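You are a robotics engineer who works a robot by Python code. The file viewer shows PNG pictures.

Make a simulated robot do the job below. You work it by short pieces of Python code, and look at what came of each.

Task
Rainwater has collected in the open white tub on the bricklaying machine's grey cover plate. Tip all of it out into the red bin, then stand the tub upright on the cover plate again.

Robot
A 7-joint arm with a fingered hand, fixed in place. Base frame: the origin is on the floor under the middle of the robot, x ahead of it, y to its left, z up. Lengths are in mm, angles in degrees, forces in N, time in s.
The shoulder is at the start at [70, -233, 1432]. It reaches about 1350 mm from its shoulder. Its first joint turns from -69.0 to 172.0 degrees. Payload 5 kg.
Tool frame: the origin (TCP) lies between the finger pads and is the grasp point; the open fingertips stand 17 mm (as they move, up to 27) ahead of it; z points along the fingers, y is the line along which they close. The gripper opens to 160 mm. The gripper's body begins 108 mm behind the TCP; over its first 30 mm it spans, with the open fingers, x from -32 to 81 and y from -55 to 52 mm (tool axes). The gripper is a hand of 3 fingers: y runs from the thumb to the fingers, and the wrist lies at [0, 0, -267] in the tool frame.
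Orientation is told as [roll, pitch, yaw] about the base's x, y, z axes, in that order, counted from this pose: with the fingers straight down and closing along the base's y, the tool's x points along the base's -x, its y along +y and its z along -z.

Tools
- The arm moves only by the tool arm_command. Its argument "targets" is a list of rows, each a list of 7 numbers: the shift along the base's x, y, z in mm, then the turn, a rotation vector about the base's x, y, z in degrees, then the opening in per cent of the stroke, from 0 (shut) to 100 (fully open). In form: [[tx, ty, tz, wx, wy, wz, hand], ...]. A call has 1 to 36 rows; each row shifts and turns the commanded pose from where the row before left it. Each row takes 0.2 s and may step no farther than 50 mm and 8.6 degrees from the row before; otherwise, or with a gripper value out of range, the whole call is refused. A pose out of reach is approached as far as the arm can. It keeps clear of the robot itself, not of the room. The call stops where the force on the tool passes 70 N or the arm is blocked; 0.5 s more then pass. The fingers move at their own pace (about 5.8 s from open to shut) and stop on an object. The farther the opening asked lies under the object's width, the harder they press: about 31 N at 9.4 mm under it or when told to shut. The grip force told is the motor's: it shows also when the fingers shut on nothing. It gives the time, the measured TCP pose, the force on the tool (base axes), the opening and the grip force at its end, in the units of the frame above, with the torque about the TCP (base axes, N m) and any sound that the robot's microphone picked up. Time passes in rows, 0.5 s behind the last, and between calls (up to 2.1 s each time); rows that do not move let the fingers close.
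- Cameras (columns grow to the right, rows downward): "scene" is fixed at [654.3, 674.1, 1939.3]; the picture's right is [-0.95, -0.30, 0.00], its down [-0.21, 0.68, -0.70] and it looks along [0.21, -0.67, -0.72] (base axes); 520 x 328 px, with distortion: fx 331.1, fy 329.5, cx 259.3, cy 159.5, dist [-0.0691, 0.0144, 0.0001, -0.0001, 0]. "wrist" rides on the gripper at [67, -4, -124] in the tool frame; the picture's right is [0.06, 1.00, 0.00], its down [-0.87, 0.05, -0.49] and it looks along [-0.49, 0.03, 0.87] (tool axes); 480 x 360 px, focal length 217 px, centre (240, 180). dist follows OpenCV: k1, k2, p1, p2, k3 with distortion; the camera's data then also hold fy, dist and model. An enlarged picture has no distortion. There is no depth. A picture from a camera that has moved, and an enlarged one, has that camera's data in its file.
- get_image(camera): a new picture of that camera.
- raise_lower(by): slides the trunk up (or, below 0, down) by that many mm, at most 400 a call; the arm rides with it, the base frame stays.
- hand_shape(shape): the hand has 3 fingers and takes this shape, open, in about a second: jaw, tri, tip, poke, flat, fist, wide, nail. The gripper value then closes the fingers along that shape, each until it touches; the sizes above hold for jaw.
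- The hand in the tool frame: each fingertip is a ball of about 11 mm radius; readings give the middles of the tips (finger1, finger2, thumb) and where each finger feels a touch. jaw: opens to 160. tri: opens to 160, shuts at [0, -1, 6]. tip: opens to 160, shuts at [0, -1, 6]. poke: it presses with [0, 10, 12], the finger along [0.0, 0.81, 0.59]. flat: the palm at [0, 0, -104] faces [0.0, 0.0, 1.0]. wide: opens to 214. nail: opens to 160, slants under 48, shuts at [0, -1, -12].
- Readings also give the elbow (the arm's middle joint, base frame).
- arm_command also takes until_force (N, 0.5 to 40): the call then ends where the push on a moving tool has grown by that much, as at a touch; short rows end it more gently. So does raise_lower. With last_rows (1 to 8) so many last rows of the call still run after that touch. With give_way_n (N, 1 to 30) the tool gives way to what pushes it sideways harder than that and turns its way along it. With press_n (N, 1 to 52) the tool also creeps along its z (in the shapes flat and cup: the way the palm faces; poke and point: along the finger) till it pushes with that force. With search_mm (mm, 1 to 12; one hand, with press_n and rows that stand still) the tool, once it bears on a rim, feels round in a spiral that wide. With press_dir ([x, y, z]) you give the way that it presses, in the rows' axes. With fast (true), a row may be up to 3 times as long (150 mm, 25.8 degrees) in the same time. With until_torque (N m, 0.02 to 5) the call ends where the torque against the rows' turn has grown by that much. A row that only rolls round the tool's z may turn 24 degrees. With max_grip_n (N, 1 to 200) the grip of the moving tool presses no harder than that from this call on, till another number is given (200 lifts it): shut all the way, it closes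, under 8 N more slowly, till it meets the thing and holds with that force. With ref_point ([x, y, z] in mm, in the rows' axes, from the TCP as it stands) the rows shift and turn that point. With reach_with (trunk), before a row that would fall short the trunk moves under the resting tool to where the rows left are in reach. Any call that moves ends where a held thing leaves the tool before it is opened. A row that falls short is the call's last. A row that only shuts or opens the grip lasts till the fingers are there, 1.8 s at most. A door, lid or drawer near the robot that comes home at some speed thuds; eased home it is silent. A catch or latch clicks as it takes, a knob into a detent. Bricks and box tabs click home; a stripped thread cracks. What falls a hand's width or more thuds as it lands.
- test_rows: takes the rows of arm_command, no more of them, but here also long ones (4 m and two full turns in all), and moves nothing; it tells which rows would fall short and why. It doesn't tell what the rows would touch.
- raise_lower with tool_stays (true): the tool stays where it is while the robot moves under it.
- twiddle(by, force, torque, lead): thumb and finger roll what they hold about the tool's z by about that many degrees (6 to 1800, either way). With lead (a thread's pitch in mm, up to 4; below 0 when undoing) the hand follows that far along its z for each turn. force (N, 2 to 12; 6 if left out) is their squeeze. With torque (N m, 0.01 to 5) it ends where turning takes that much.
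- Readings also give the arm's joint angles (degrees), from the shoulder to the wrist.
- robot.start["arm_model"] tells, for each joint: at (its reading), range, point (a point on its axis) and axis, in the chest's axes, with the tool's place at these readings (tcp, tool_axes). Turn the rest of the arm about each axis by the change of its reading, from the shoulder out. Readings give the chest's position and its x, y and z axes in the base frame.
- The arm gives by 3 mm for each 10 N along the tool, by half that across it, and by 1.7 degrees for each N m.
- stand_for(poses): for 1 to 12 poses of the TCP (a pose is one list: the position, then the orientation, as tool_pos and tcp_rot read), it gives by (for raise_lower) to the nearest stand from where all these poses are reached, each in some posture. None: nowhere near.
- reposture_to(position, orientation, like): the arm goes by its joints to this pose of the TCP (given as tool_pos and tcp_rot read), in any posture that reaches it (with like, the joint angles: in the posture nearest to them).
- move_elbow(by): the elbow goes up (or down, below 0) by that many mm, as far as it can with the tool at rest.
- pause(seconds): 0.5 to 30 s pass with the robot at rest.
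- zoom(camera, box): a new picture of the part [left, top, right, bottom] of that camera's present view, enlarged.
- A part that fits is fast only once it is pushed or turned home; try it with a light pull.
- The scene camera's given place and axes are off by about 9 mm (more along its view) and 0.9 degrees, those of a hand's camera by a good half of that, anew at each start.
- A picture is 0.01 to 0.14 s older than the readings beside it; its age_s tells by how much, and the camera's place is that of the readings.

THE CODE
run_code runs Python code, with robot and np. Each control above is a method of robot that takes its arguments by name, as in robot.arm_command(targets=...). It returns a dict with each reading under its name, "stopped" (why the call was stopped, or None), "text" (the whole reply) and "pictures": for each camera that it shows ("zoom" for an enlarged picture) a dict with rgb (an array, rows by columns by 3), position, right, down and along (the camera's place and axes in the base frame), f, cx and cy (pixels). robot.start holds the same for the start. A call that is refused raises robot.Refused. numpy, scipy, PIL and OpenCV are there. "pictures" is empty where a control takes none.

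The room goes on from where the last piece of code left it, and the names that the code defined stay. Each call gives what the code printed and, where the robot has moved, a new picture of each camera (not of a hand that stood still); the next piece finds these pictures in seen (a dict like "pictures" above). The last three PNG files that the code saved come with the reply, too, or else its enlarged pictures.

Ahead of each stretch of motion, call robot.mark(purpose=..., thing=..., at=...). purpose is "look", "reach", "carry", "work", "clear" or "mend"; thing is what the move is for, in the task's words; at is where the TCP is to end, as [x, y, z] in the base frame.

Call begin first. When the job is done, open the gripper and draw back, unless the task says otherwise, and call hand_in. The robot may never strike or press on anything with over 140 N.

Request:
begin()

```text
The code runs in /workdir/runs/start0.
t: 0.0
tool_pos: [452.9, 161.8, 1456.2]
tcp_rot: [0.2, 0.1, -0.1]
contact_force: [-0.1, -0.3, -0.3]
wrist_torque: [0.03, -0.01, 0.01]
gripper_width: 160.0
grasp_force: 0.0
shape: jaw
fingertips: [[14.8, 90.1, 7.0], [-15.3, 89.9, 6.5], [-0.2, -91.0, 5.0]]
joint angles: [130.9, 8.0, -81.5, 114.3, -83.6, 42.3, 111.9]
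elbow: [493.3, -274.3, 1803.5]
trunk travel left (down, up): [-822.0, 118.0]
chest position: [4.5, -3.5, 1431.3]
chest axes: [[1.0, 0.0, -0.0037], [0.0, 1.0, 0.0015], [0.0037, -0.0015, 1.0]]
at 0 s; pictures: scene, wrist
```

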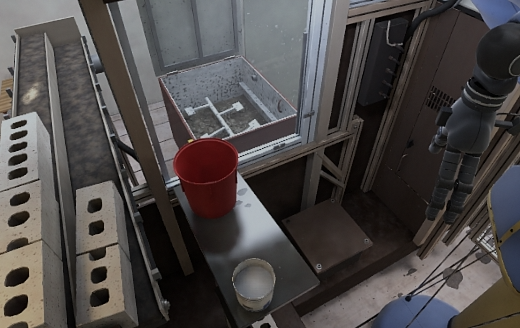

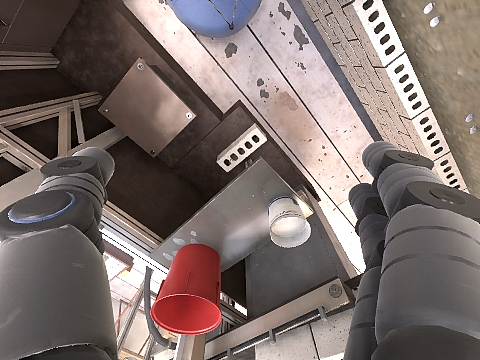

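```python
from PIL import Image
import json
S=robot.start
print(S.keys())
for k,p in S['pictures'].items():
    print(k,{a:b for a,b in p.items() if a!='rgb'})
print(S['arm_model'])
z1=robot.zoom(camera='scene',box=[214,246,294,326])
z2=robot.zoom(camera='scene',box=[150,120,330,328])
z3=robot.zoom(camera='wrist',box=[250,185,330,260])
for z in (z1,z2,z3):
    p=z['pictures']['zoom']; print(p['rgb'].shape,{a:b for a,b in p.items() if a!='rgb'})
```

```text
dict_keys(['stopped', 'text', 't', 'tool_pos', 'tcp_rot', 'contact_force', 'wrist_torque', 'gripper_width', 'grasp_force', 'shape', 'fingertips', 'joint angles', 'elbow', 'trunk travel left (down, up)', 'chest position', 'chest axes', 'pictures', 'arm_model'])
scene {'position': array([ 654.3,  674.1, 1939.3]), 'right': array([-0.9542, -0.2993,  0.    ]), 'down': array([-0.2146,  0.684 , -0.6972]), 'along': array([ 0.2087, -0.6652, -0.7169]), 'f': 331.1, 'cx': 259.3, 'cy': 159.5, 'fy': 329.5, 'dist': array([-0.0691,  0.0144,  0.0001, -0.0001,  0.    ]), 'model': 'radial', 'age_s': 0.071}
wrist {'position': array([ 385.1,  154.7, 1581.1]), 'right': array([-0.063 ,  0.9981,  0.0011]), 'down': array([0.8689, 0.0543, 0.492 ]), 'along': array([ 0.491 ,  0.0319, -0.8706]), 'f': 217.2, 'cx': 240.0, 'cy': 180.0, 'age_s': 0.032}
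{'at': [130.92, 7.98, -81.5, 114.31, -83.63, 42.28, 111.94], 'range': [[-66.0, 170.0], [-23.0, 147.0], [-147.0, 147.0], [2.0, 144.0], [-84.0, 84.0], [-115.0, 115.0], [-172.0, 172.0]], 'point': [[64.8, -143.1, 1.0], [64.8, -231.0, 1.1], [190.4, -254.3, 110.9], [483.9, -271.5, 374.6], [381.7, 141.8, 363.7], [440.9, 165.3, 294.3], [441.2, 165.2, 239.3]], 'axis': [[0.0, -1.0, 0.0015], [0.6578, -0.0011, -0.7532], [0.7459, -0.1378, 0.6516], [-0.666, -0.1454, 0.7317], [0.6823, 0.2778, 0.6762], [-0.3736, 0.9276, -0.0041], [0.006, -0.0021, -1.0]], 'slides': [False, False, False, False, False, False, False], 'tcp': [442.5, 164.8, 27.6], 'tool_axes': [[-1.0, 0.0, -0.006], [0.0, 1.0, -0.0021], [0.006, -0.0021, -1.0]]}
(327, 520, 3) {'position': array([ 654.3,  674.1, 1939.3]), 'right': array([-0.9542, -0.2993,  0.    ]), 'down': array([-0.2146,  0.684 , -0.6972]), 'along': array([ 0.2087, -0.6652, -0.7169]), 'f': 1305.8, 'cx': 281.2, 'cy': -344.7, 'age_s': 0.071}
(327, 520, 3) {'position': array([ 654.3,  674.1, 1939.3]), 'right': array([-0.9542, -0.2993,  0.    ]), 'down': array([-0.2146,  0.684 , -0.6972]), 'along': array([ 0.2087, -0.6652, -0.7169]), 'f': 507.4, 'cx': 290.5, 'cy': 61.3, 'age_s': 0.071}
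(360, 480, 3) {'position': array([ 385.1,  154.7, 1581.1]), 'right': array([-0.063 ,  0.9981,  0.0011]), 'down': array([0.8689, 0.0543, 0.492 ]), 'along': array([ 0.491 ,  0.0319, -0.8706]), 'f': 1042.4, 'cx': 0.0, 'cy': -24.0, 'age_s': 0.032}
at 0 s; pictures: 002_zoom.png, 003_zoom.png, 004_zoom.png
```

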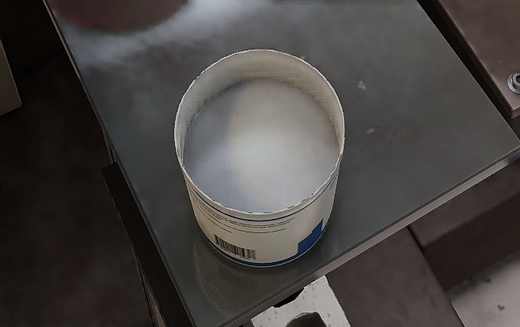

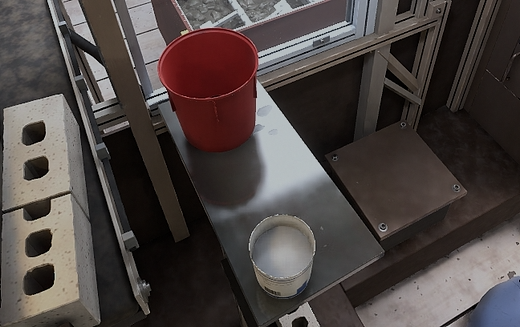

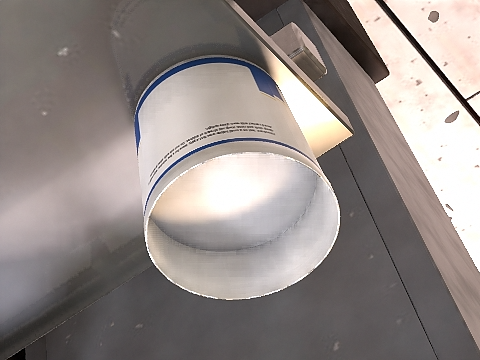

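```python
z4=robot.zoom(camera='scene',box=[160,128,256,224])
z5=robot.zoom(camera='wrist',box=[125,235,265,340])
z6=robot.zoom(camera='wrist',box=[130,140,370,320])
Z={i:z['pictures']['zoom'] for i,z in zip(range(1,7),(z1,z2,z3,z4,z5,z6))}
for i in (4,5,6):
    p=Z[i]; print(p['rgb'].shape,{a:b for a,b in p.items() if a!='rgb'})
def save(p,name,s=2):
    im=Image.fromarray(np.asarray(p['rgb']).astype(np.uint8)); im=im.resize((im.width*s,im.height*s),Image.LANCZOS); im.save(name)
for i in (4,5,6): save(Z[i],f'z{i}.png')
```

```text
(327, 520, 3) {'position': array([ 654.3,  674.1, 1939.3]), 'right': array([-0.9542, -0.2993,  0.    ]), 'down': array([-0.2146,  0.684 , -0.6972]), 'along': array([ 0.2087, -0.6652, -0.7169]), 'f': 1115.0, 'cx': 434.0, 'cy': 107.3, 'age_s': 0.071}
(360, 480, 3) {'position': array([ 385.1,  154.7, 1581.1]), 'right': array([-0.063 ,  0.9981,  0.0011]), 'down': array([0.8689, 0.0543, 0.492 ]), 'along': array([ 0.491 ,  0.0319, -0.8706]), 'f': 744.5, 'cx': 394.3, 'cy': -188.6, 'age_s': 0.032}
(360, 480, 3) {'position': array([ 385.1,  154.7, 1581.1]), 'right': array([-0.063 ,  0.9981,  0.0011]), 'down': array([0.8689, 0.0543, 0.492 ]), 'along': array([ 0.491 ,  0.0319, -0.8706]), 'f': 434.3, 'cx': 220.0, 'cy': 80.0, 'age_s': 0.032}
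at 0 s; pictures: z4.png, z5.png, z6.png
```

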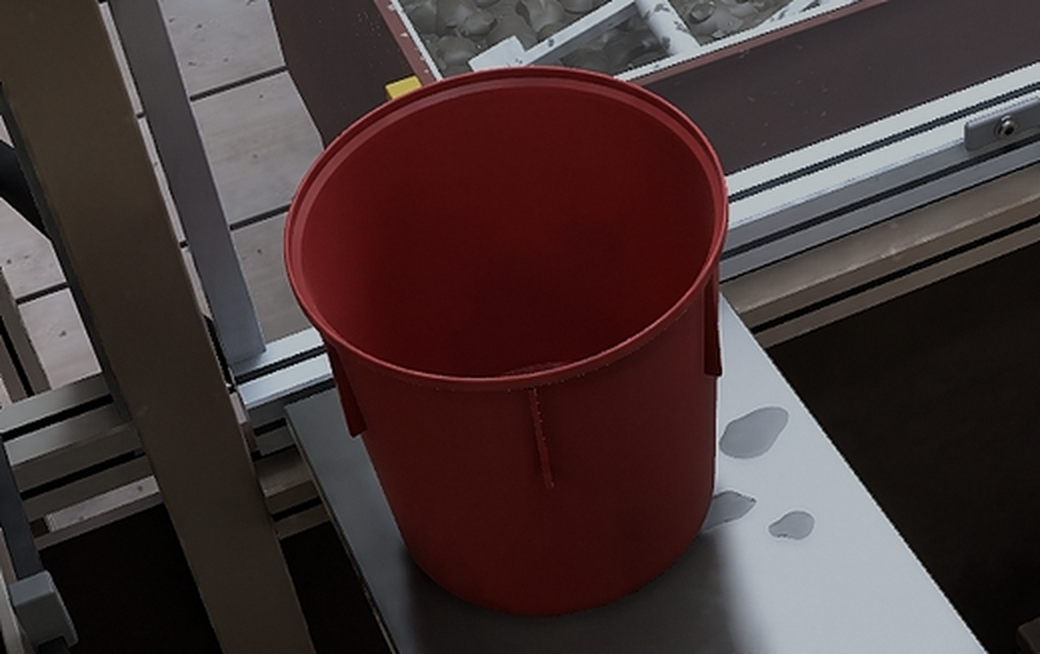

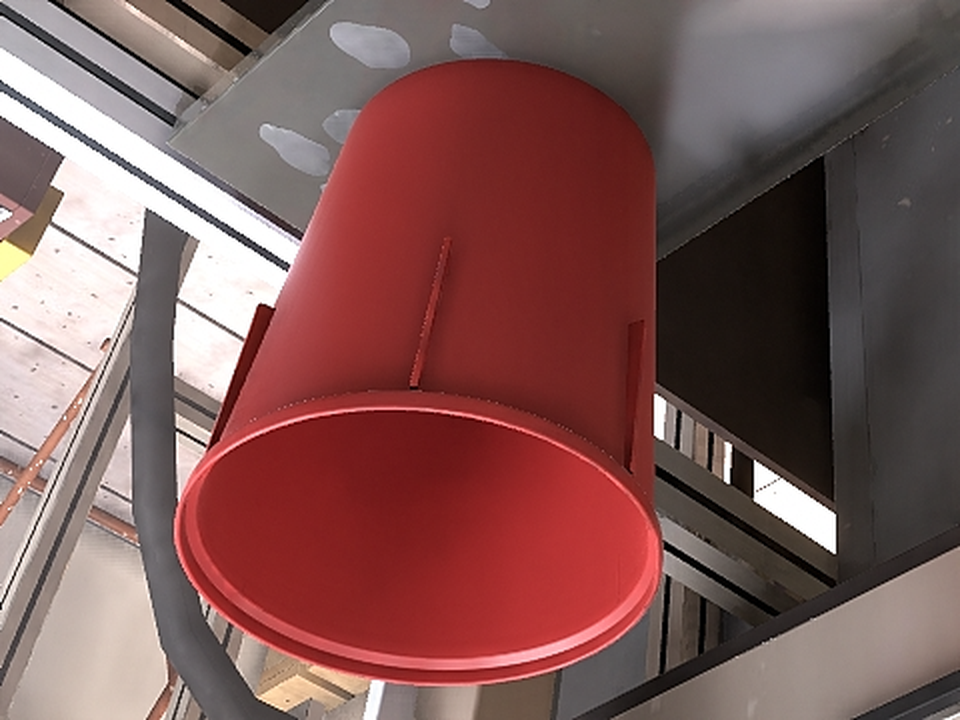

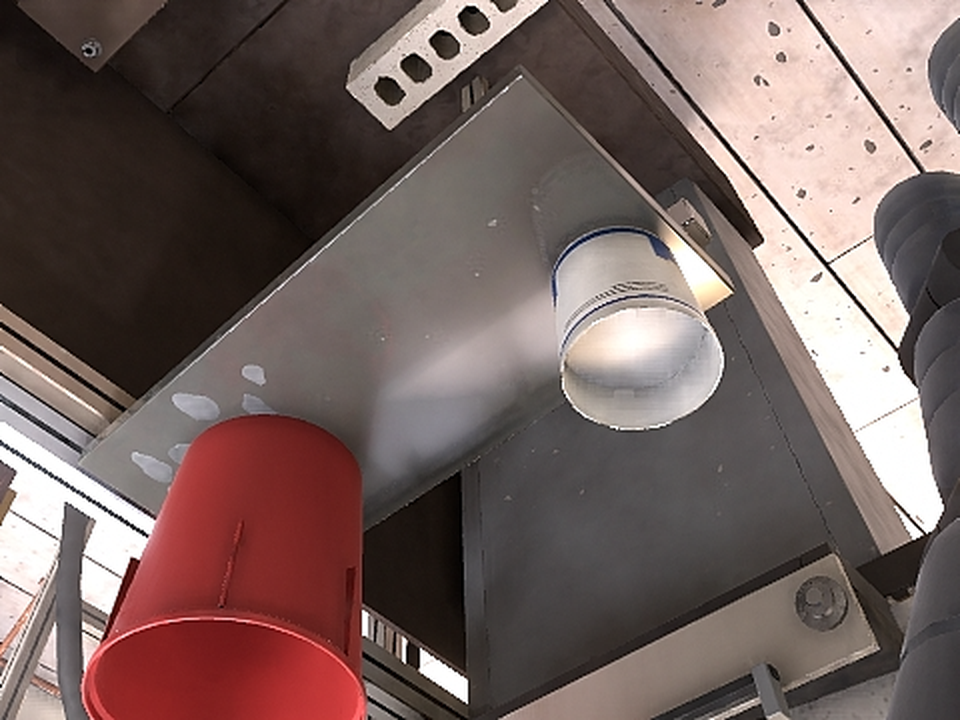

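```python
for i in (1,2,3): save(Z[i],f'z{i}.png')
```

```text
at 0 s; pictures: z1.png, z2.png, z3.png
```

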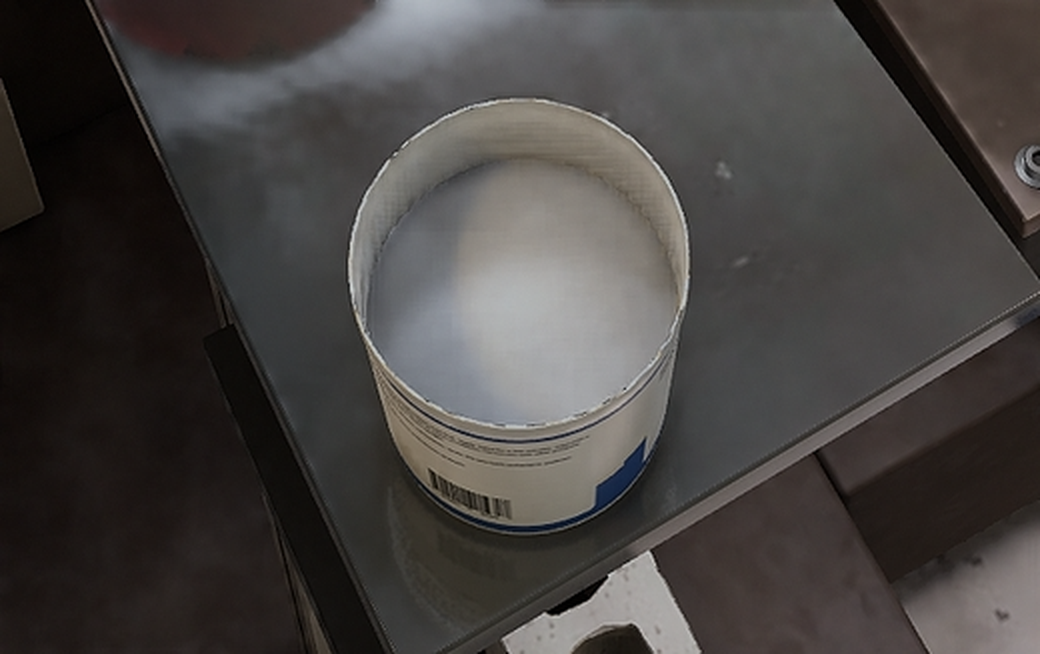

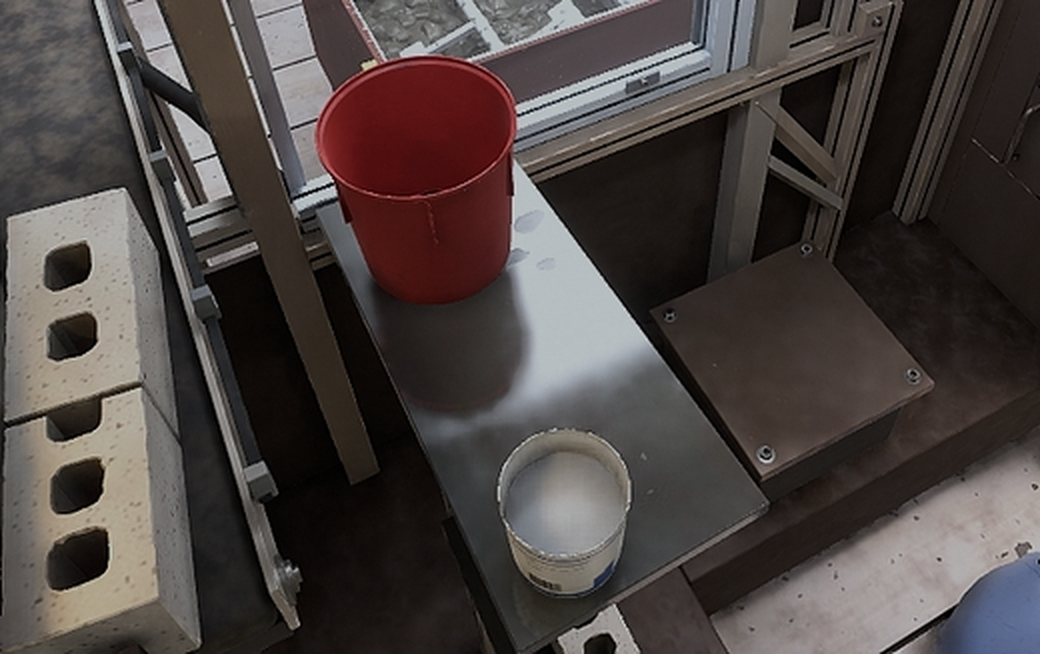

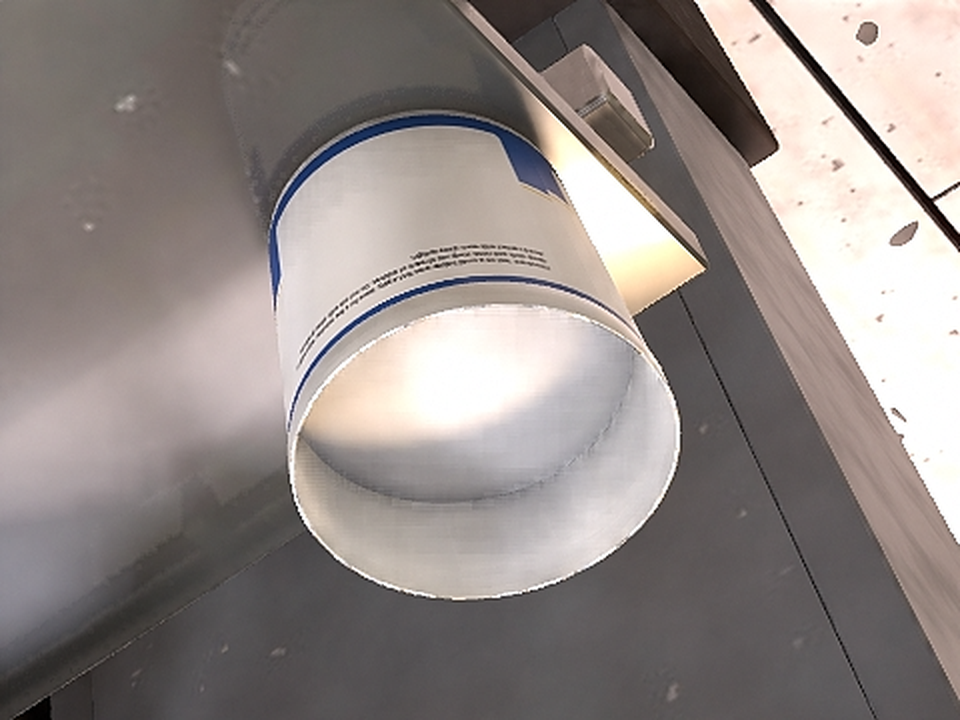

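```python
from scipy.optimize import least_squares
from scipy.spatial.transform import Rotation as Rot
def ray(p,u,v,s=2):
    u=(u+0.5)/s-0.5; v=(v+0.5)/s-0.5
    d=p['along']+p['right']*(u-p['cx'])/p['f']+p['down']*(v-p['cy'])/p['f']
    return np.array(p['position'],float),d/np.linalg.norm(d)
def tri(*rs):
    A=np.zeros((3,3));b=np.zeros(3)
    for o,d in rs:
        M=np.eye(3)-np.outer(d,d);A+=M;b+=M@o
    x=np.linalg.solve(A,b)
    return x.round(1),[round(float(np.linalg.norm(np.cross(x-o,d))),1) for o,d in rs]
def onz(r,z):
    o,d=r; return o+d*(z-o[2])/d[2]
def proj(p,X,s=2):
    X=np.atleast_2d(X)-p['position']; w=X@p['along']
    return (np.c_[p['cx']+p['f']*(X@p['right'])/w,p['cy']+p['f']*(X@p['down'])/w]+0.5)*s-0.5
print('corner near',tri(ray(Z[2],768,503),ray(Z[6],521,74)))
print('corner left',tri(ray(Z[2],521,653),ray(Z[3],706,267)))
print('speck',tri(ray(Z[1],724,170),ray(Z[3],126,102)))
print('speck2',tri(ray(Z[1],741,262),ray(Z[3],232,67)))
print('spot',tri(ray(Z[4],755,432),ray(Z[5],370,45)))
print('spot',tri(ray(Z[4],792,525),ray(Z[6],254,374)))
tub1=[(520,98),(450,113),(394,154),(358,215),(349,270),(365,335),(410,390),(470,420),(520,426),(580,417),(640,378),(680,315),(689,260),(672,190),(630,137),(580,108)]
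tub3=[(500,305),(420,317),(350,360),(305,415),(290,470),(305,525),(360,575),(460,600),(560,583),(635,533),(672,475),(680,430),(660,370),(610,328),(560,310)]
bin4=[(530,67),(440,80),(360,121),(305,180),(285,245),(305,310),(360,358),(440,382),(500,383),(580,368),(660,325),(715,255),(727,200),(710,145),(660,96),(600,73)]
bin5=[(400,398),(300,412),(220,455),(180,505),(175,540),(200,595),(270,650),(360,678),(450,686),(540,673),(620,635),(660,580),(660,535),(630,480),(560,432),(480,406)]
def fitc(obs,x0):
    def f(x):
        r=[]
        for p,pts in obs:
            for u,v in pts:
                q=onz(ray(p,u,v),x[2]); r.append(np.hypot(*(q[:2]-x[:2]))-x[3])
        return r
    s=least_squares(f,x0); return s.x.round(1),np.std(s.fun).round(2)
print('tub',fitc([(Z[1],tub1),(Z[3],tub3)],[750,300,1100,55]))
print('bin',fitc([(Z[4],bin4),(Z[5],bin5)],[1000,0,1200,100]))
def fitz(p,pts,z):
    Q=np.array([onz(ray(p,u,v),z)[:2] for u,v in pts])
    s=least_squares(lambda x:np.hypot(*(Q-x[:2]).T)-x[2],[*Q.mean(0),50]); return s.x.round(1),np.std(s.fun).round(2)
for z in range(1080,1200,20): print(z,fitz(Z[1],tub1,z),fitz(Z[3],tub3,z))
for z in range(1180,1300,20): print(z,fitz(Z[4],bin4,z),fitz(Z[5],bin5,z))
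```

```text
corner near (array([ 617.8,  232.5, 1024.2]), [10.1, 10.1])
corner left (array([ 792. ,  422.2, 1028.4]), [10.7, 10.7])
speck (array([ 738. ,  224.4, 1029.8]), [10.7, 10.7])
speck2 (array([ 723.5,  256.3, 1028.9]), [10.7, 10.7])
spot (array([ 932.1,   -8.2, 1039.3]), [11.6, 11.6])
spot (array([ 895.8,   40.8, 1036.1]), [11.1, 11.1])
tub (array([ 783.5,  325.4, 1137.4,   54.7]), np.float64(7.37))
bin (array([1013.4,   59.5, 1241.5,   98.9]), np.float64(10.74))
1080 (array([784.7, 307.9,  57.6]), np.float64(0.21)) (array([843.9, 339.4,  62.4]), np.float64(0.58))
1100 (array([781.6, 316.4,  56.2]), np.float64(0.2)) (array([825.6, 332.1,  59.9]), np.float64(0.56))
1120 (array([778.6, 325. ,  54.9]), np.float64(0.2)) (array([807.3, 324.7,  57.5]), np.float64(0.53))
1140 (array([775.6, 333.5,  53.6]), np.float64(0.19)) (array([788.9, 317.3,  55. ]), np.float64(0.51))
1160 (array([772.5, 342. ,  52.2]), np.float64(0.19)) (array([770.6, 309.9,  52.5]), np.float64(0.49))
1180 (array([769.5, 350.5,  50.9]), np.float64(0.18)) (array([752.3, 302.6,  50. ]), np.float64(0.46))
1180 (array([1038.8,   20.2,  104.6]), np.float64(0.93)) (array([1132.9,   26.4,  118.6]), np.float64(2.9))
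1200 (array([1028.7,   37.5,  101.8]), np.float64(0.91)) (array([1095.6,   32.8,  112.7]), np.float64(2.75))
1220 (array([1018.6,   54.7,   99.1]), np.float64(0.88)) (array([1058.4,   39.2,  106.8]), np.float64(2.61))
1240 (array([1008.4,   71.9,   96.3]), np.float64(0.86)) (array([1021.1,   45.6,  100.9]), np.float64(2.46))
1260 (array([998.3,  89.1,  93.6]), np.float64(0.83)) (array([983.8,  52. ,  95. ]), np.float64(2.32))
1280 (array([988.2, 106.3,  90.8]), np.float64(0.81)) (array([946.5,  58.4,  89.1]), np.float64(2.17))
at 0 s; pictures: none, as the robot has not moved
```

```python
Z[7]=robot.zoom(camera='scene',box=[400,160,496,232])['pictures']['zoom']
Z[8]=robot.zoom(camera='scene',box=[0,0,520,328])['pictures']['zoom']
Z[9]=robot.zoom(camera='wrist',box=[0,0,480,360])['pictures']['zoom']
save(Z[7],'z7.png');save(Z[8],'z8.png',3);save(Z[9],'z9.png',3)
def Rtool(rpy):
    return Rot.from_euler('xyz',rpy,degrees=True).as_matrix()@np.diag([-1,1,-1.])
R0=Rtool(S['tcp_rot']);P0=np.array(S['tool_pos'])
tips=np.array(S['fingertips'])@R0.T+P0
print(tips,proj(Z[7],tips),proj(Z[9],tips,3))
```

```text
[[ 438.24567257  251.94959956 1449.54039138]
 [ 468.34610021  251.69531993 1449.98715506]
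 [ 452.93192496   70.81781337 1450.88204022]] [[ 463.59324726  483.55038419]
 [ 307.06987332  444.662507  ]
 [ 344.39839276 -122.040494  ]] [[1145.20076216  480.84878855]
 [1097.75638278  594.9522938 ]
 [ 322.16170549  497.18417654]]
at 0 s; pictures: z7.png, z8.png, z9.png
```

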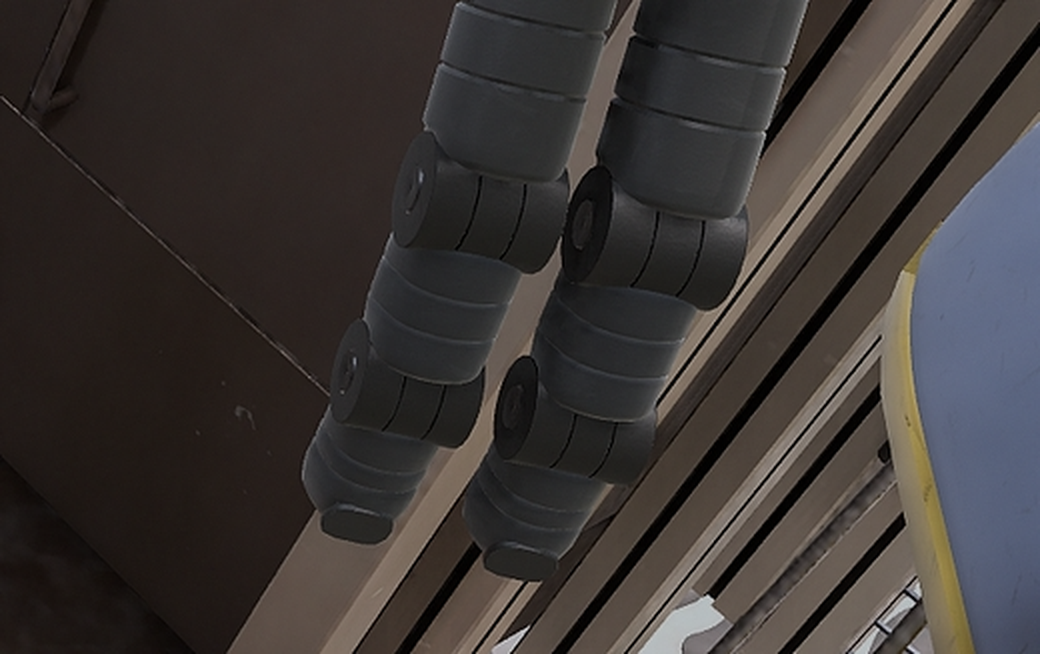

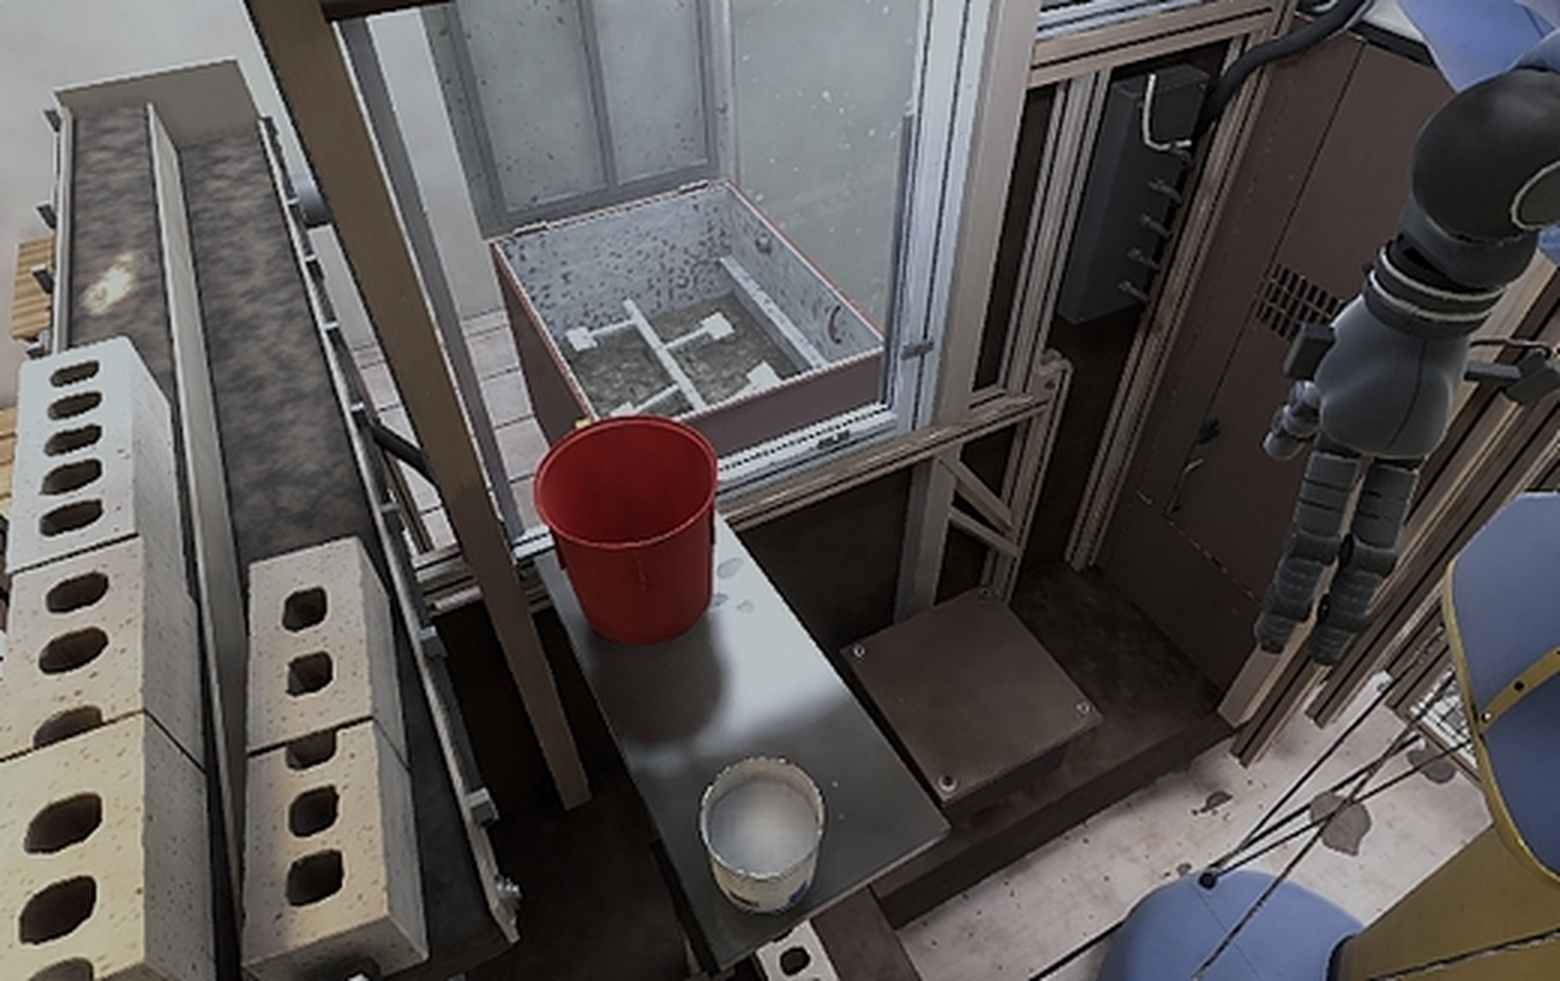

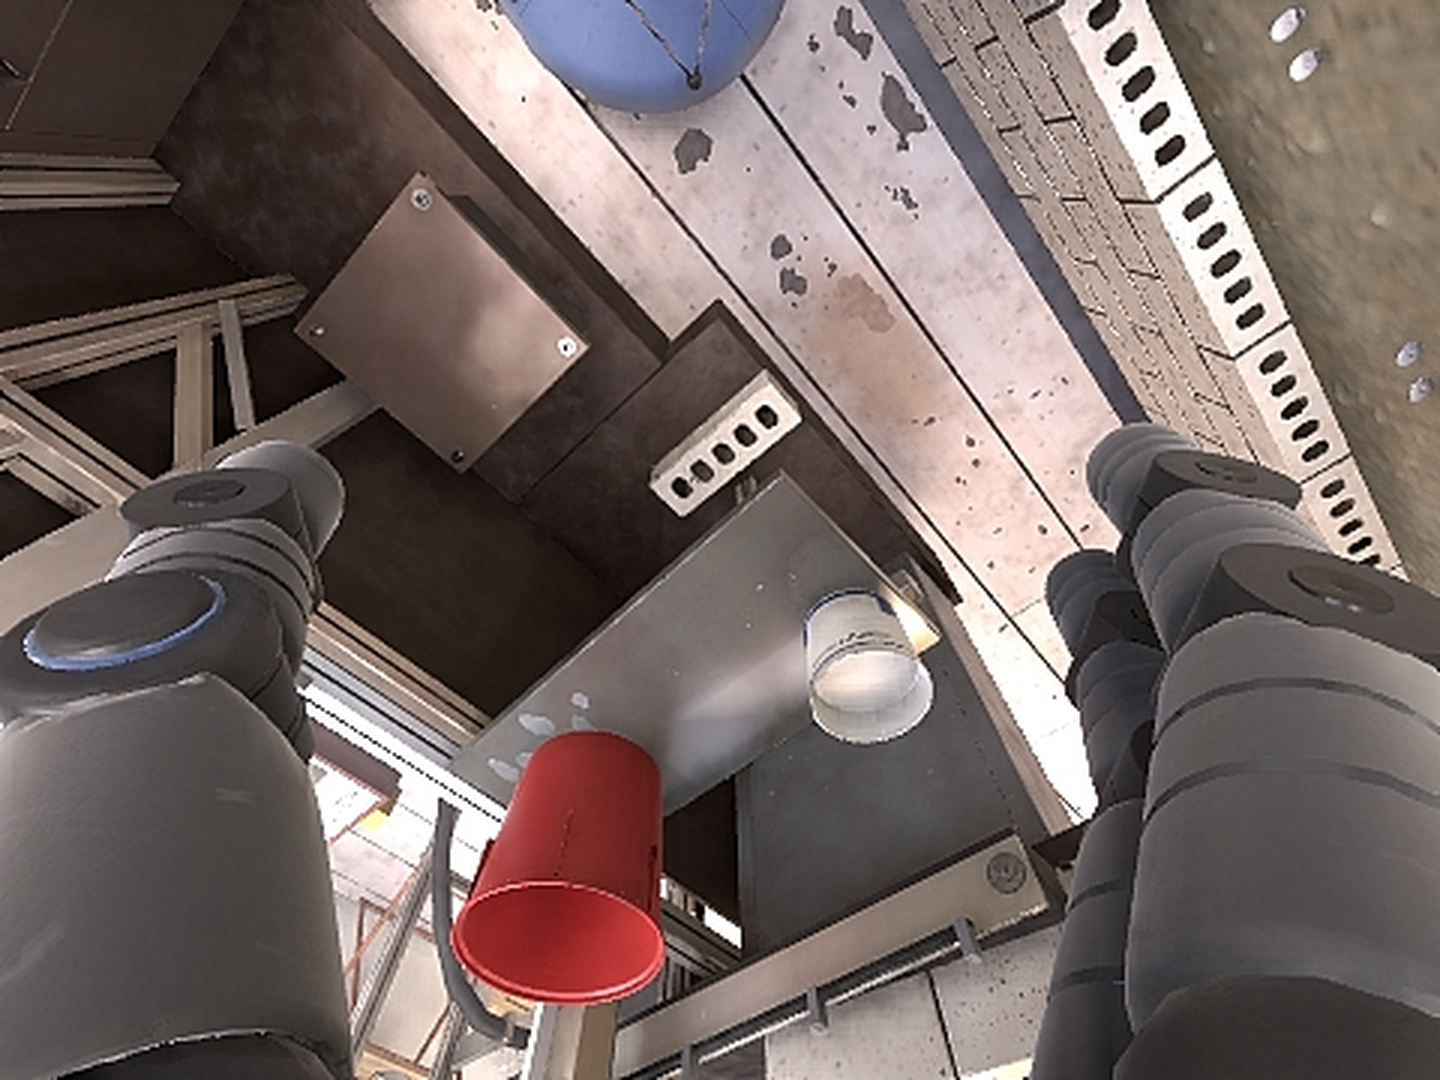

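```python
Z[10]=robot.zoom(camera='scene',box=[275,190,385,280])['pictures']['zoom']
Z[11]=robot.zoom(camera='wrist',box=[85,50,215,165])['pictures']['zoom']
Z[12]=robot.zoom(camera='scene',box=[400,110,480,170])['pictures']['zoom']
for i in (10,11,12): save(Z[i],f'z{i}.png')
print(proj(Z[12],tips))
```

```text
[[ 546.36951311 1130.01185982]
 [ 357.42127357 1083.06809832]
 [ 402.48264591  398.96877381]]
at 0 s; pictures: z10.png, z11.png, z12.png
```

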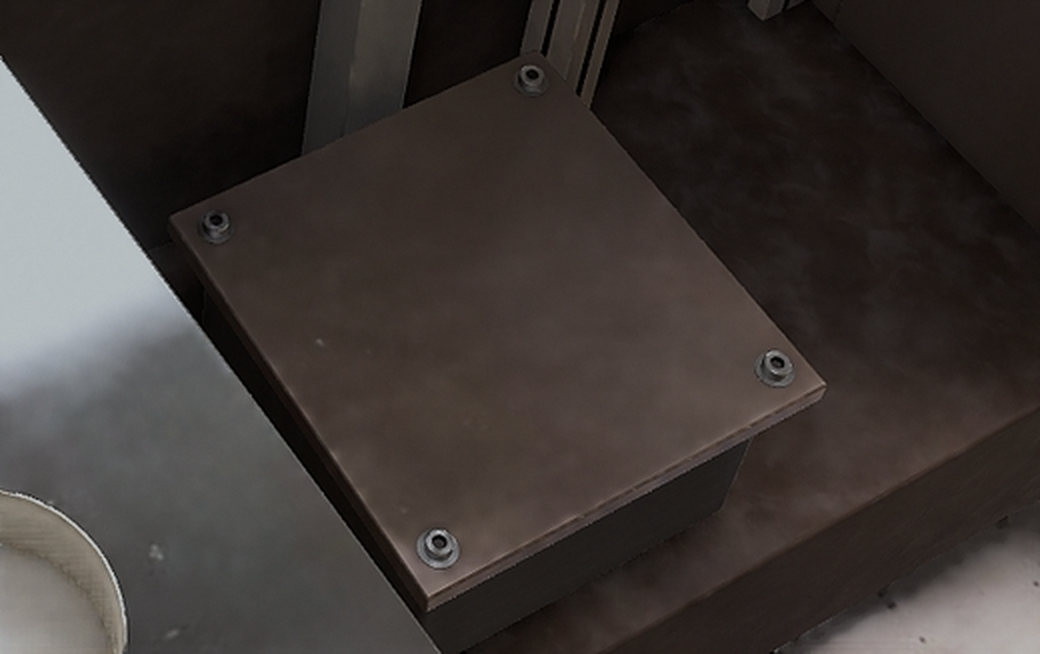

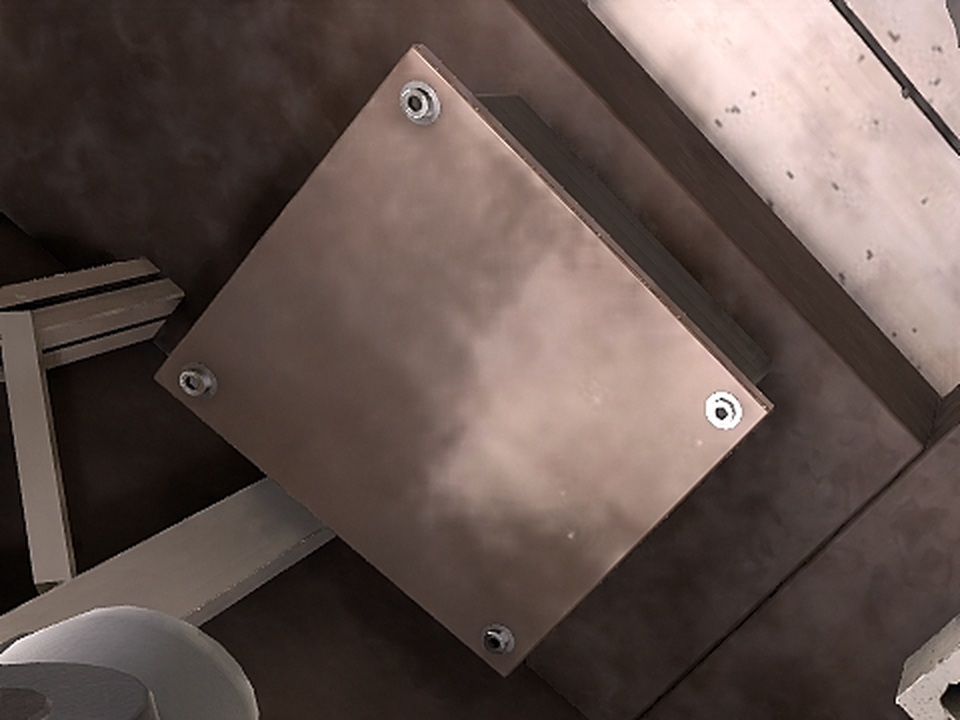

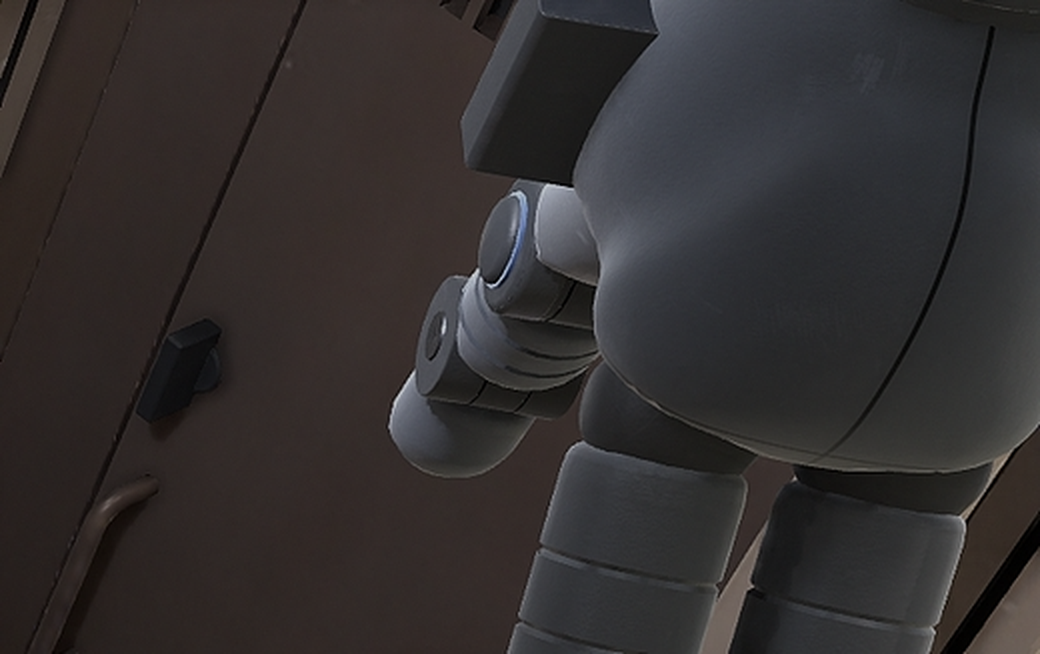

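```python
def corr(p,x):
    # x: dpos (camera axes), rotvec deg (camera axes)
    B=np.array([p['right'],p['down'],p['along']]).T
    B2=B@Rot.from_rotvec(x[3:6],degrees=True).as_matrix()
    q=dict(p); q['position']=np.array(p['position'])+B@x[:3]; q['right'],q['down'],q['along']=B2.T
    return q
isS=lambda p: abs(p['position'][1]-674.1)<.2 and abs(p['position'][2]-1939.3)<.2
def C(p,x): return corr(p,x[:6] if isS(p) else x[6:12])
plate=[[(1,724,170),(3,126,102)],[(1,741,262),(3,232,67)],[(4,755,432),(5,370,45)],[(4,792,525),(6,254,374)],[(2,768,503),(6,521,75)],[(2,521,653),(3,706,267)]]
screws=[[(10,531,75),(11,192,381)],[(10,216,220),(11,494,642)],[(10,776,362),(11,416,103)],[(10,439,542),(11,721,412)]]
tubbase={1:[(430,495),(470,523),(530,535),(580,525),(625,497)],3:[(420,109),(350,130),(300,167),(490,117),(530,142)]}
binbase={4:[(430,578),(480,605),(550,616),(620,598),(680,560)],5:[(490,59),(420,70),(370,100),(570,74),(630,113)]}
circ={'tub':{1:tub1,3:tub3},'bin':{4:bin4,5:bin5}}
known=[(7,tips[0],(522,512),2),(7,tips[1],(361,475),2),(12,tips[2],(458,420),2)]
def res(x):
    cs={i:C(p,x) for i,p in Z.items()}
    r=list(x[:3]/np.array([5,5,8]))+list(x[3:6]/.55)+list(x[6:9]/np.array([3,3,4]))+list(x[9:12]/.3)
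    zp,zs=x[12:14]
    for grp,z,sg in((plate,zp,1.),(screws,zs,.7)):
        for o in grp:
            Q=np.array([onz(ray(cs[i],u,v),z)[:2] for i,u,v in o]); r+=list(((Q-Q.mean(0))/sg).ravel()*1.4)
    def cr(obs,c,z,R,sg):
        return [ (np.hypot(*(onz(ray(cs[i],u,v),z)[:2]-c))-R)/sg for i,pts in obs.items() for u,v in pts]
    r+=cr(circ['tub'],x[14:16],x[16],x[17],.6)+cr(circ['bin'],x[18:20],x[20],x[21],1.5)
    r+=cr(tubbase,x[14:16],zp,x[22],1)+cr(binbase,x[18:20],zp,x[23],2)
    for i,X,uv,sg in known:
        o,d=ray(cs[i],*uv); r+=list(np.cross(X-o,d)/sg)
    return np.array(r)
x0=np.r_[np.zeros(12),1030,600,783,325,1137,55,1013,59,1241,99,53,80]
s=least_squares(res,x0);X=s.x
sd=np.sqrt(np.diag(np.linalg.inv(s.jac.T@s.jac)))
np.set_printoptions(suppress=True,precision=2,linewidth=150)
print(X[:12]);print(X[12:]);print(sd[12:]);print(s.cost,len(s.fun));print(s.fun.round(1))
```

```text
[-2.07 -3.99  4.13  0.12 -0.43  0.11  0.42  1.64  5.69  1.13  0.18  0.08]
[1013.63  549.54  789.11  321.33 1122.56   55.   1033.95   44.25 1214.05  100.95   48.68   81.53]
[ 5.86 11.07  3.21  2.68  4.89  0.53  5.49  4.07  4.29  1.02  0.6   1.25]
31.635647459862874 144
[-0.4 -0.8  0.5  0.2 -0.8  0.2  0.1  0.5  1.4  3.8  0.6  0.3 -0.1 -0.   0.1  0.  -0.3  0.1  0.3 -0.1 -0.6  0.   0.6 -0.   0.5 -0.  -0.5  0.   0.5
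  0.6 -0.5 -0.6 -0.2  0.3  0.2 -0.3  0.2  0.6 -0.2 -0.6  0.2 -0.6 -0.2  0.6 -0.4 -0.4  0.4  0.4  0.2  0.2 -0.2 -0.2 -0.2  0.  -0.4 -0.5  0.1  0.1
 -0.4 -0.8 -1.   0.3  0.  -0.2 -0.5 -0.8 -0.7 -0.2 -0.2  1.5 -0.3 -0.   0.9  1.   0.1  0.1  1.1  0.  -0.3  0.2  0.7  0.3  0.1 -0.3  0.2 -0.7 -1.
 -0.5 -0.2  0.1 -0.2 -0.6 -0.4 -0.8 -1.4 -0.9 -0.4  0.5  0.5  1.3  0.1 -1.6 -0.6  0.   0.6  1.8  0.8  0.4 -0.3 -0.4 -0.2 -0.1  1.1  1.6  1.7 -0.7
 -0.3  0.   0.6  1.4 -0.2 -1.  -0.6  0.6  0.2  0.1 -0.5  0.  -0.3  0.7 -0.5 -0.3  0.2 -0.   0.6 -0.1  0.4 -0.3  0.1  0.3 -0.3 -0.1  0.1 -0. ]
at 0 s; pictures: none, as the robot has not moved
```

```python
cs={i:C(p,X) for i,p in Z.items()}
# water level
for z in range(1060,1110,10):
    print(z,[round(float(np.hypot(*(onz(ray(cs[i],u,v),z)[:2]-X[14:16]))),1) for i,u,v in [(1,520,159),(1,430,190),(1,620,190),(3,440,502),(3,560,473),(3,340,472)]])
zp=X[12]
print('plate corners',onz(ray(cs[2],768,503),zp),onz(ray(cs[2],521,653),zp),onz(ray(cs[4],286,406),zp),onz(ray(cs[6],80,465),zp))
# post
for uv in [(575,800),(480,560),(290,0)]:
    print('post',uv,[onz(ray(cs[8],*uv,3),z) for z in (600,900,1200,1500,1700)])
print('post wrist',[onz(ray(cs[9],585,1040,3),z) for z in (1100,1200,1300)])
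print('conveyor bolt',tri(ray(cs[8],505,888,3),ray(cs[9],1005,872,3)))
AM=S['arm_model']
def fk(q,cp=None,ca=None):
    cp=np.array(S['chest position']) if cp is None else np.array(cp); ca=np.array(S['chest axes']).T if ca is None else np.array(ca).T
    R=np.eye(3);t=np.zeros(3);pts=[]
    for i in range(7):
        a=np.array(AM['axis'][i]);p=np.array(AM['point'][i])
        pts.append(R@p+t)
        Ri=Rot.from_rotvec(a/np.linalg.norm(a)*np.radians(q[i]-AM['at'][i])).as_matrix()
        t=t+R@(p-Ri@p);R=R@Ri
    return ca@(R@np.array(AM['tcp'])+t)+cp, ca@R@np.array(AM['tool_axes']).T, np.array(pts)@ca.T+cp
print(fk(S['joint angles']))
lo,hi=np.array(AM['range']).T
def ik(P,R,q0,w=0.02,cp=None):
    def f(q):
        p,r,_=fk(q,cp); return np.r_[p-P,5*Rot.from_matrix(r@R.T).as_rotvec(degrees=True),w*(q-q0)]
    s=least_squares(f,np.clip(q0,lo+.1,hi-.1),bounds=(lo,hi)); return s.x,np.linalg.norm(s.fun[:6])
def Rside(az,down,up=True):
    a,d=np.radians([az,down]); z=np.array([np.cos(a)*np.cos(d),np.sin(a)*np.cos(d),-np.sin(d)])
    y=np.array([np.sin(a),-np.cos(a),0])*(1 if up else -1); return np.array([np.cross(y,z),y,z]).T
def rpy(R): return Rot.from_matrix(R@np.diag([-1,1,-1.])).as_euler('xyz',degrees=True)
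for up in (True,False):
  for dn in (0,15,30):
    R=Rside(42,dn,up)
    for q7 in (-100,100):
        q0=np.array(S['joint angles']);q0[6]=q7
        q,e=ik(np.array([789,321,1075]),R,q0); print(up,dn,q.round(0),round(e,1),fk(q)[2][3].round(0),Rot.from_matrix(R@R0.T).as_rotvec(degrees=True))
```

```text
1060 [64.0, 62.2, 62.2, 75.3, 76.8, 67.7]
1070 [59.1, 57.9, 58.1, 65.7, 67.3, 60.5]
1080 [54.1, 53.6, 54.2, 56.2, 58.0, 54.0]
1090 [49.2, 49.5, 50.4, 46.9, 48.8, 48.4]
1100 [44.2, 45.5, 46.7, 37.8, 39.9, 44.1]
plate corners [ 621.79  229.91 1013.63] [ 797.11  421.02 1013.63] [1193.02   38.9  1013.63] [1025.16 -129.13 1013.63]
post (575, 800) [array([1149.74,  160.46,  600.  ]), array([1039.58,  274.44,  900.  ]), array([ 929.41,  388.42, 1200.  ]), array([ 819.25,  502.4 , 1500.  ]), array([ 745.8 ,  578.39, 1700.  ])]
post (480, 560) [array([1526.22, -208.27,  600.  ]), array([1331.72,  -11.69,  900.  ]), array([1137.21,  184.9 , 1200.  ]), array([ 942.7 ,  381.49, 1500.  ]), array([ 813.03,  512.55, 1700.  ])]
post (290, 0) [array([ 3772.37, -2566.82,   600.  ]), array([ 3074.67, -1841.85,   900.  ]), array([ 2376.96, -1116.88,  1200.  ]), array([1679.25, -391.91, 1500.  ]), array([1214.11,   91.4 , 1700.  ])]
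post wrist [array([1457.81,   32.57, 1100.  ]), array([1233.78,   58.32, 1200.  ]), array([1009.75,   84.07, 1300.  ])]
conveyor bolt (array([ 955.2,  466.2, 1176.5]), [4.0, 4.0])
(array([ 447.12,  161.31, 1457.52]), array([[-1., -0.,  0.],
       [-0.,  1., -0.],
       [-0., -0., -1.]]), array([[  69.3 , -146.6 , 1431.85],
       [  69.3 , -234.5 , 1431.81],
       [ 195.34, -258.02, 1541.06],
       [ 489.9 , -275.76, 1803.55],
       [ 387.82,  137.6 , 1793.82],
       [ 446.73,  161.25, 1724.23],
       [ 446.78,  161.27, 1669.23]]))
True 0 [  98.   -5. -147.  100.   50.  -59. -172.] 29.3 [ 626. -165. 1477.] [ 102.57   39.48 -102.68]
True 0 [ 31.  11. -64. 102.  16. -26. 116.] 0.0 [ 367. -309.  960.] [ 102.57   39.48 -102.68]
True 15 [ 102.   -2. -141.  105.   24.  -56. -156.] 0.0 [ 623. -196. 1524.] [  86.89   33.5  -113.41]
True 15 [ 49.  16. -78. 106.   8. -46. 141.] 0.0 [ 489. -355. 1077.] [  86.89   33.5  -113.41]
True 30 [ 101.    5. -124.  105.  -13.  -44. -141.] 0.0 [ 626. -250. 1516.] [  70.41   27.2  -122.21]
True 30 [ 58.  14. -74. 105. -29. -54. 172.] 0.0 [ 543. -334. 1144.] [  70.41   27.2  -122.21]
False 0 [ 26.   8. -57. 102.  11. -25. -69.] 0.0 [ 330. -283.  936.] [ 32.66 -85.75  32.75]
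False 0 [  67.   14. -111.  100.   46.  -38.  -34.] 0.0 [ 575. -335. 1207.] [ 32.66 -85.75  32.75]
False 15 [ 42.  14. -70. 106.   5. -45. -46.] 0.0 [ 452. -337. 1032.] [ 27.22 -71.59  35.66]
False 15 [ 107.   -7. -147.  105.   24.  -57.   34.] 0.1 [ 608. -143. 1566.] [ 27.22 -71.59  35.66]
False 30 [ 55.  13. -71. 105. -29. -54. -11.] 0.0 [ 531. -329. 1124.] [ 21.77 -57.37  38.  ]
False 30 [ 105.    2. -129.  105.  -10.  -44.   44.] 0.0 [ 619. -220. 1554.] [ 21.77 -57.37  38.  ]
at 0 s; pictures: none, as the robot has not moved
```

```python
def rows_from(path,P,R):
    out=[]
    for p,r,g in path:
        out.append([*map(float,p-P),*map(float,Rot.from_matrix(r@R.T).as_rotvec(degrees=True)),float(g)]);P,R=p,r
    return out
def slerp(Ra,Rb,t): return Rot.from_rotvec(Rot.from_matrix(Rb@Ra.T).as_rotvec()*t).as_matrix()@Ra
sm=lambda t: t*t*(3-2*t)
def Rz(a): return Rot.from_euler('z',a,degrees=True).as_matrix()
G=np.array([789,321,1078.])
for az,azb,pend,roll in [(45,30,25,148),(45,30,12,130),(45,42,12,130)]:
    Rg=Rside(az,25,False)
    way=[(G-130*Rg[:,2],Rg,100),(G,Rg,100),(G+[0,0,200],Rg,100),(np.array([990,100,1320.]),Rside(azb,25,False),100)]
    for t in (.25,.5,.75,1): way.append((np.array([1000,90,1320.]),Rside(azb,25+(pend-25)*t,False)@Rz(roll*t),100))
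    r=robot.test_rows(targets=rows_from(way,P0,R0)); print(r['text'])
    q=np.array(S['joint angles']);P,R=P0,R0
    ut=Rg.T@[0,0,1]
    for p,r_,g in way:
        for t in np.linspace(0,1,6)[1:]:
            q,e=ik(P+(p-P)*t,slerp(R,r_,t),q)
        P,R=p,r_; print(q.round(0),round(e,1),fk(q)[2][3].round(0),'tilt',np.degrees(np.arccos(np.clip((R@ut)[2],-1,1))).round(0))
```

```text
every row is in reach
fingertips at the last pose, as now bent (base frame): [[1061.0, 47.0, 1372.0], [1059.0, 28.0, 1349.0], [946.0, 149.0, 1274.0]]
[  98.   19. -119.  123.   -5.  -52.   22.] 0.0 [ 608. -386. 1489.] tilt 0.0
[  93.   10. -119.  106.   -3.  -45.   20.] 0.0 [ 628. -303. 1445.] tilt 0.0
[ 106.   13. -107.  111.  -27.  -39.   39.] 0.0 [ 606. -327. 1575.] tilt 0.0
[ 108.   27. -110.  101.  -26.  -30.   34.] 0.0 [ 563. -460. 1580.] tilt 0.0
[ 101.   30. -100.  100.  -30.  -30.   65.] 0.0 [ 567. -479. 1526.] tilt 33.0
[ 95.  30. -91.  99. -34. -32.  97.] 0.0 [ 571. -485. 1474.] tilt 66.0
[ 88.  30. -81.  99. -39. -35. 129.] 0.0 [ 574. -484. 1422.] tilt 97.0
[ 82.  29. -72.  99. -43. -37. 161.] 0.0 [ 574. -476. 1369.] tilt 121.0
every row is in reach
fingertips at the last pose, as now bent (base frame): [[1042.0, 62.0, 1395.0], [1050.0, 40.0, 1377.0], [960.0, 136.0, 1250.0]]
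[  98.   19. -119.  123.   -5.  -52.   22.] 0.0 [ 608. -386. 1489.] tilt 0.0
[  93.   10. -119.  106.   -3.  -45.   20.] 0.0 [ 628. -303. 1445.] tilt 0.0
[ 106.   13. -107.  111.  -27.  -39.   39.] 0.0 [ 606. -327. 1575.] tilt 0.0
[ 108.   27. -110.  101.  -26.  -30.   34.] 0.0 [ 563. -460. 1580.] tilt 0.0
[ 101.   30. -102.  101.  -25.  -33.   58.] 0.0 [ 565. -486. 1520.] tilt 30.0
[ 94.  32. -94. 101. -23. -36.  83.] 0.0 [ 565. -499. 1460.] tilt 60.0
[ 86.  33. -85. 102. -20. -39. 106.] 0.0 [ 561. -506. 1397.] tilt 90.0
[ 77.  32. -77. 103. -17. -40. 128.] 0.0 [ 553. -505. 1333.] tilt 119.0
every row is in reach
fingertips at the last pose, as now bent (base frame): [[1047.0, 71.0, 1395.0], [1060.0, 52.0, 1377.0], [952.0, 127.0, 1250.0]]
[  98.   19. -119.  123.   -5.  -52.   22.] 0.0 [ 608. -386. 1489.] tilt 0.0
[  93.   10. -119.  106.   -3.  -45.   20.] 0.0 [ 628. -303. 1445.] tilt 0.0
[ 106.   13. -107.  111.  -27.  -39.   39.] 0.0 [ 606. -327. 1575.] tilt 0.0
[ 107.   30. -110.   98.  -18.  -16.   23.] 0.0 [ 553. -488. 1567.] tilt 0.0
[ 101.   33. -103.   98.  -18.  -18.   49.] 0.0 [ 553. -510. 1513.] tilt 30.0
[ 94.  35. -95.  99. -18. -20.  75.] 0.0 [ 552. -522. 1460.] tilt 60.0
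[ 87.  35. -87.  99. -17. -22. 101.] 0.0 [ 549. -528. 1407.] tilt 90.0
[ 80.  35. -79. 100. -16. -23. 127.] 0.0 [ 543. -529. 1352.] tilt 119.0
at 0 s; pictures: scene, wrist
```

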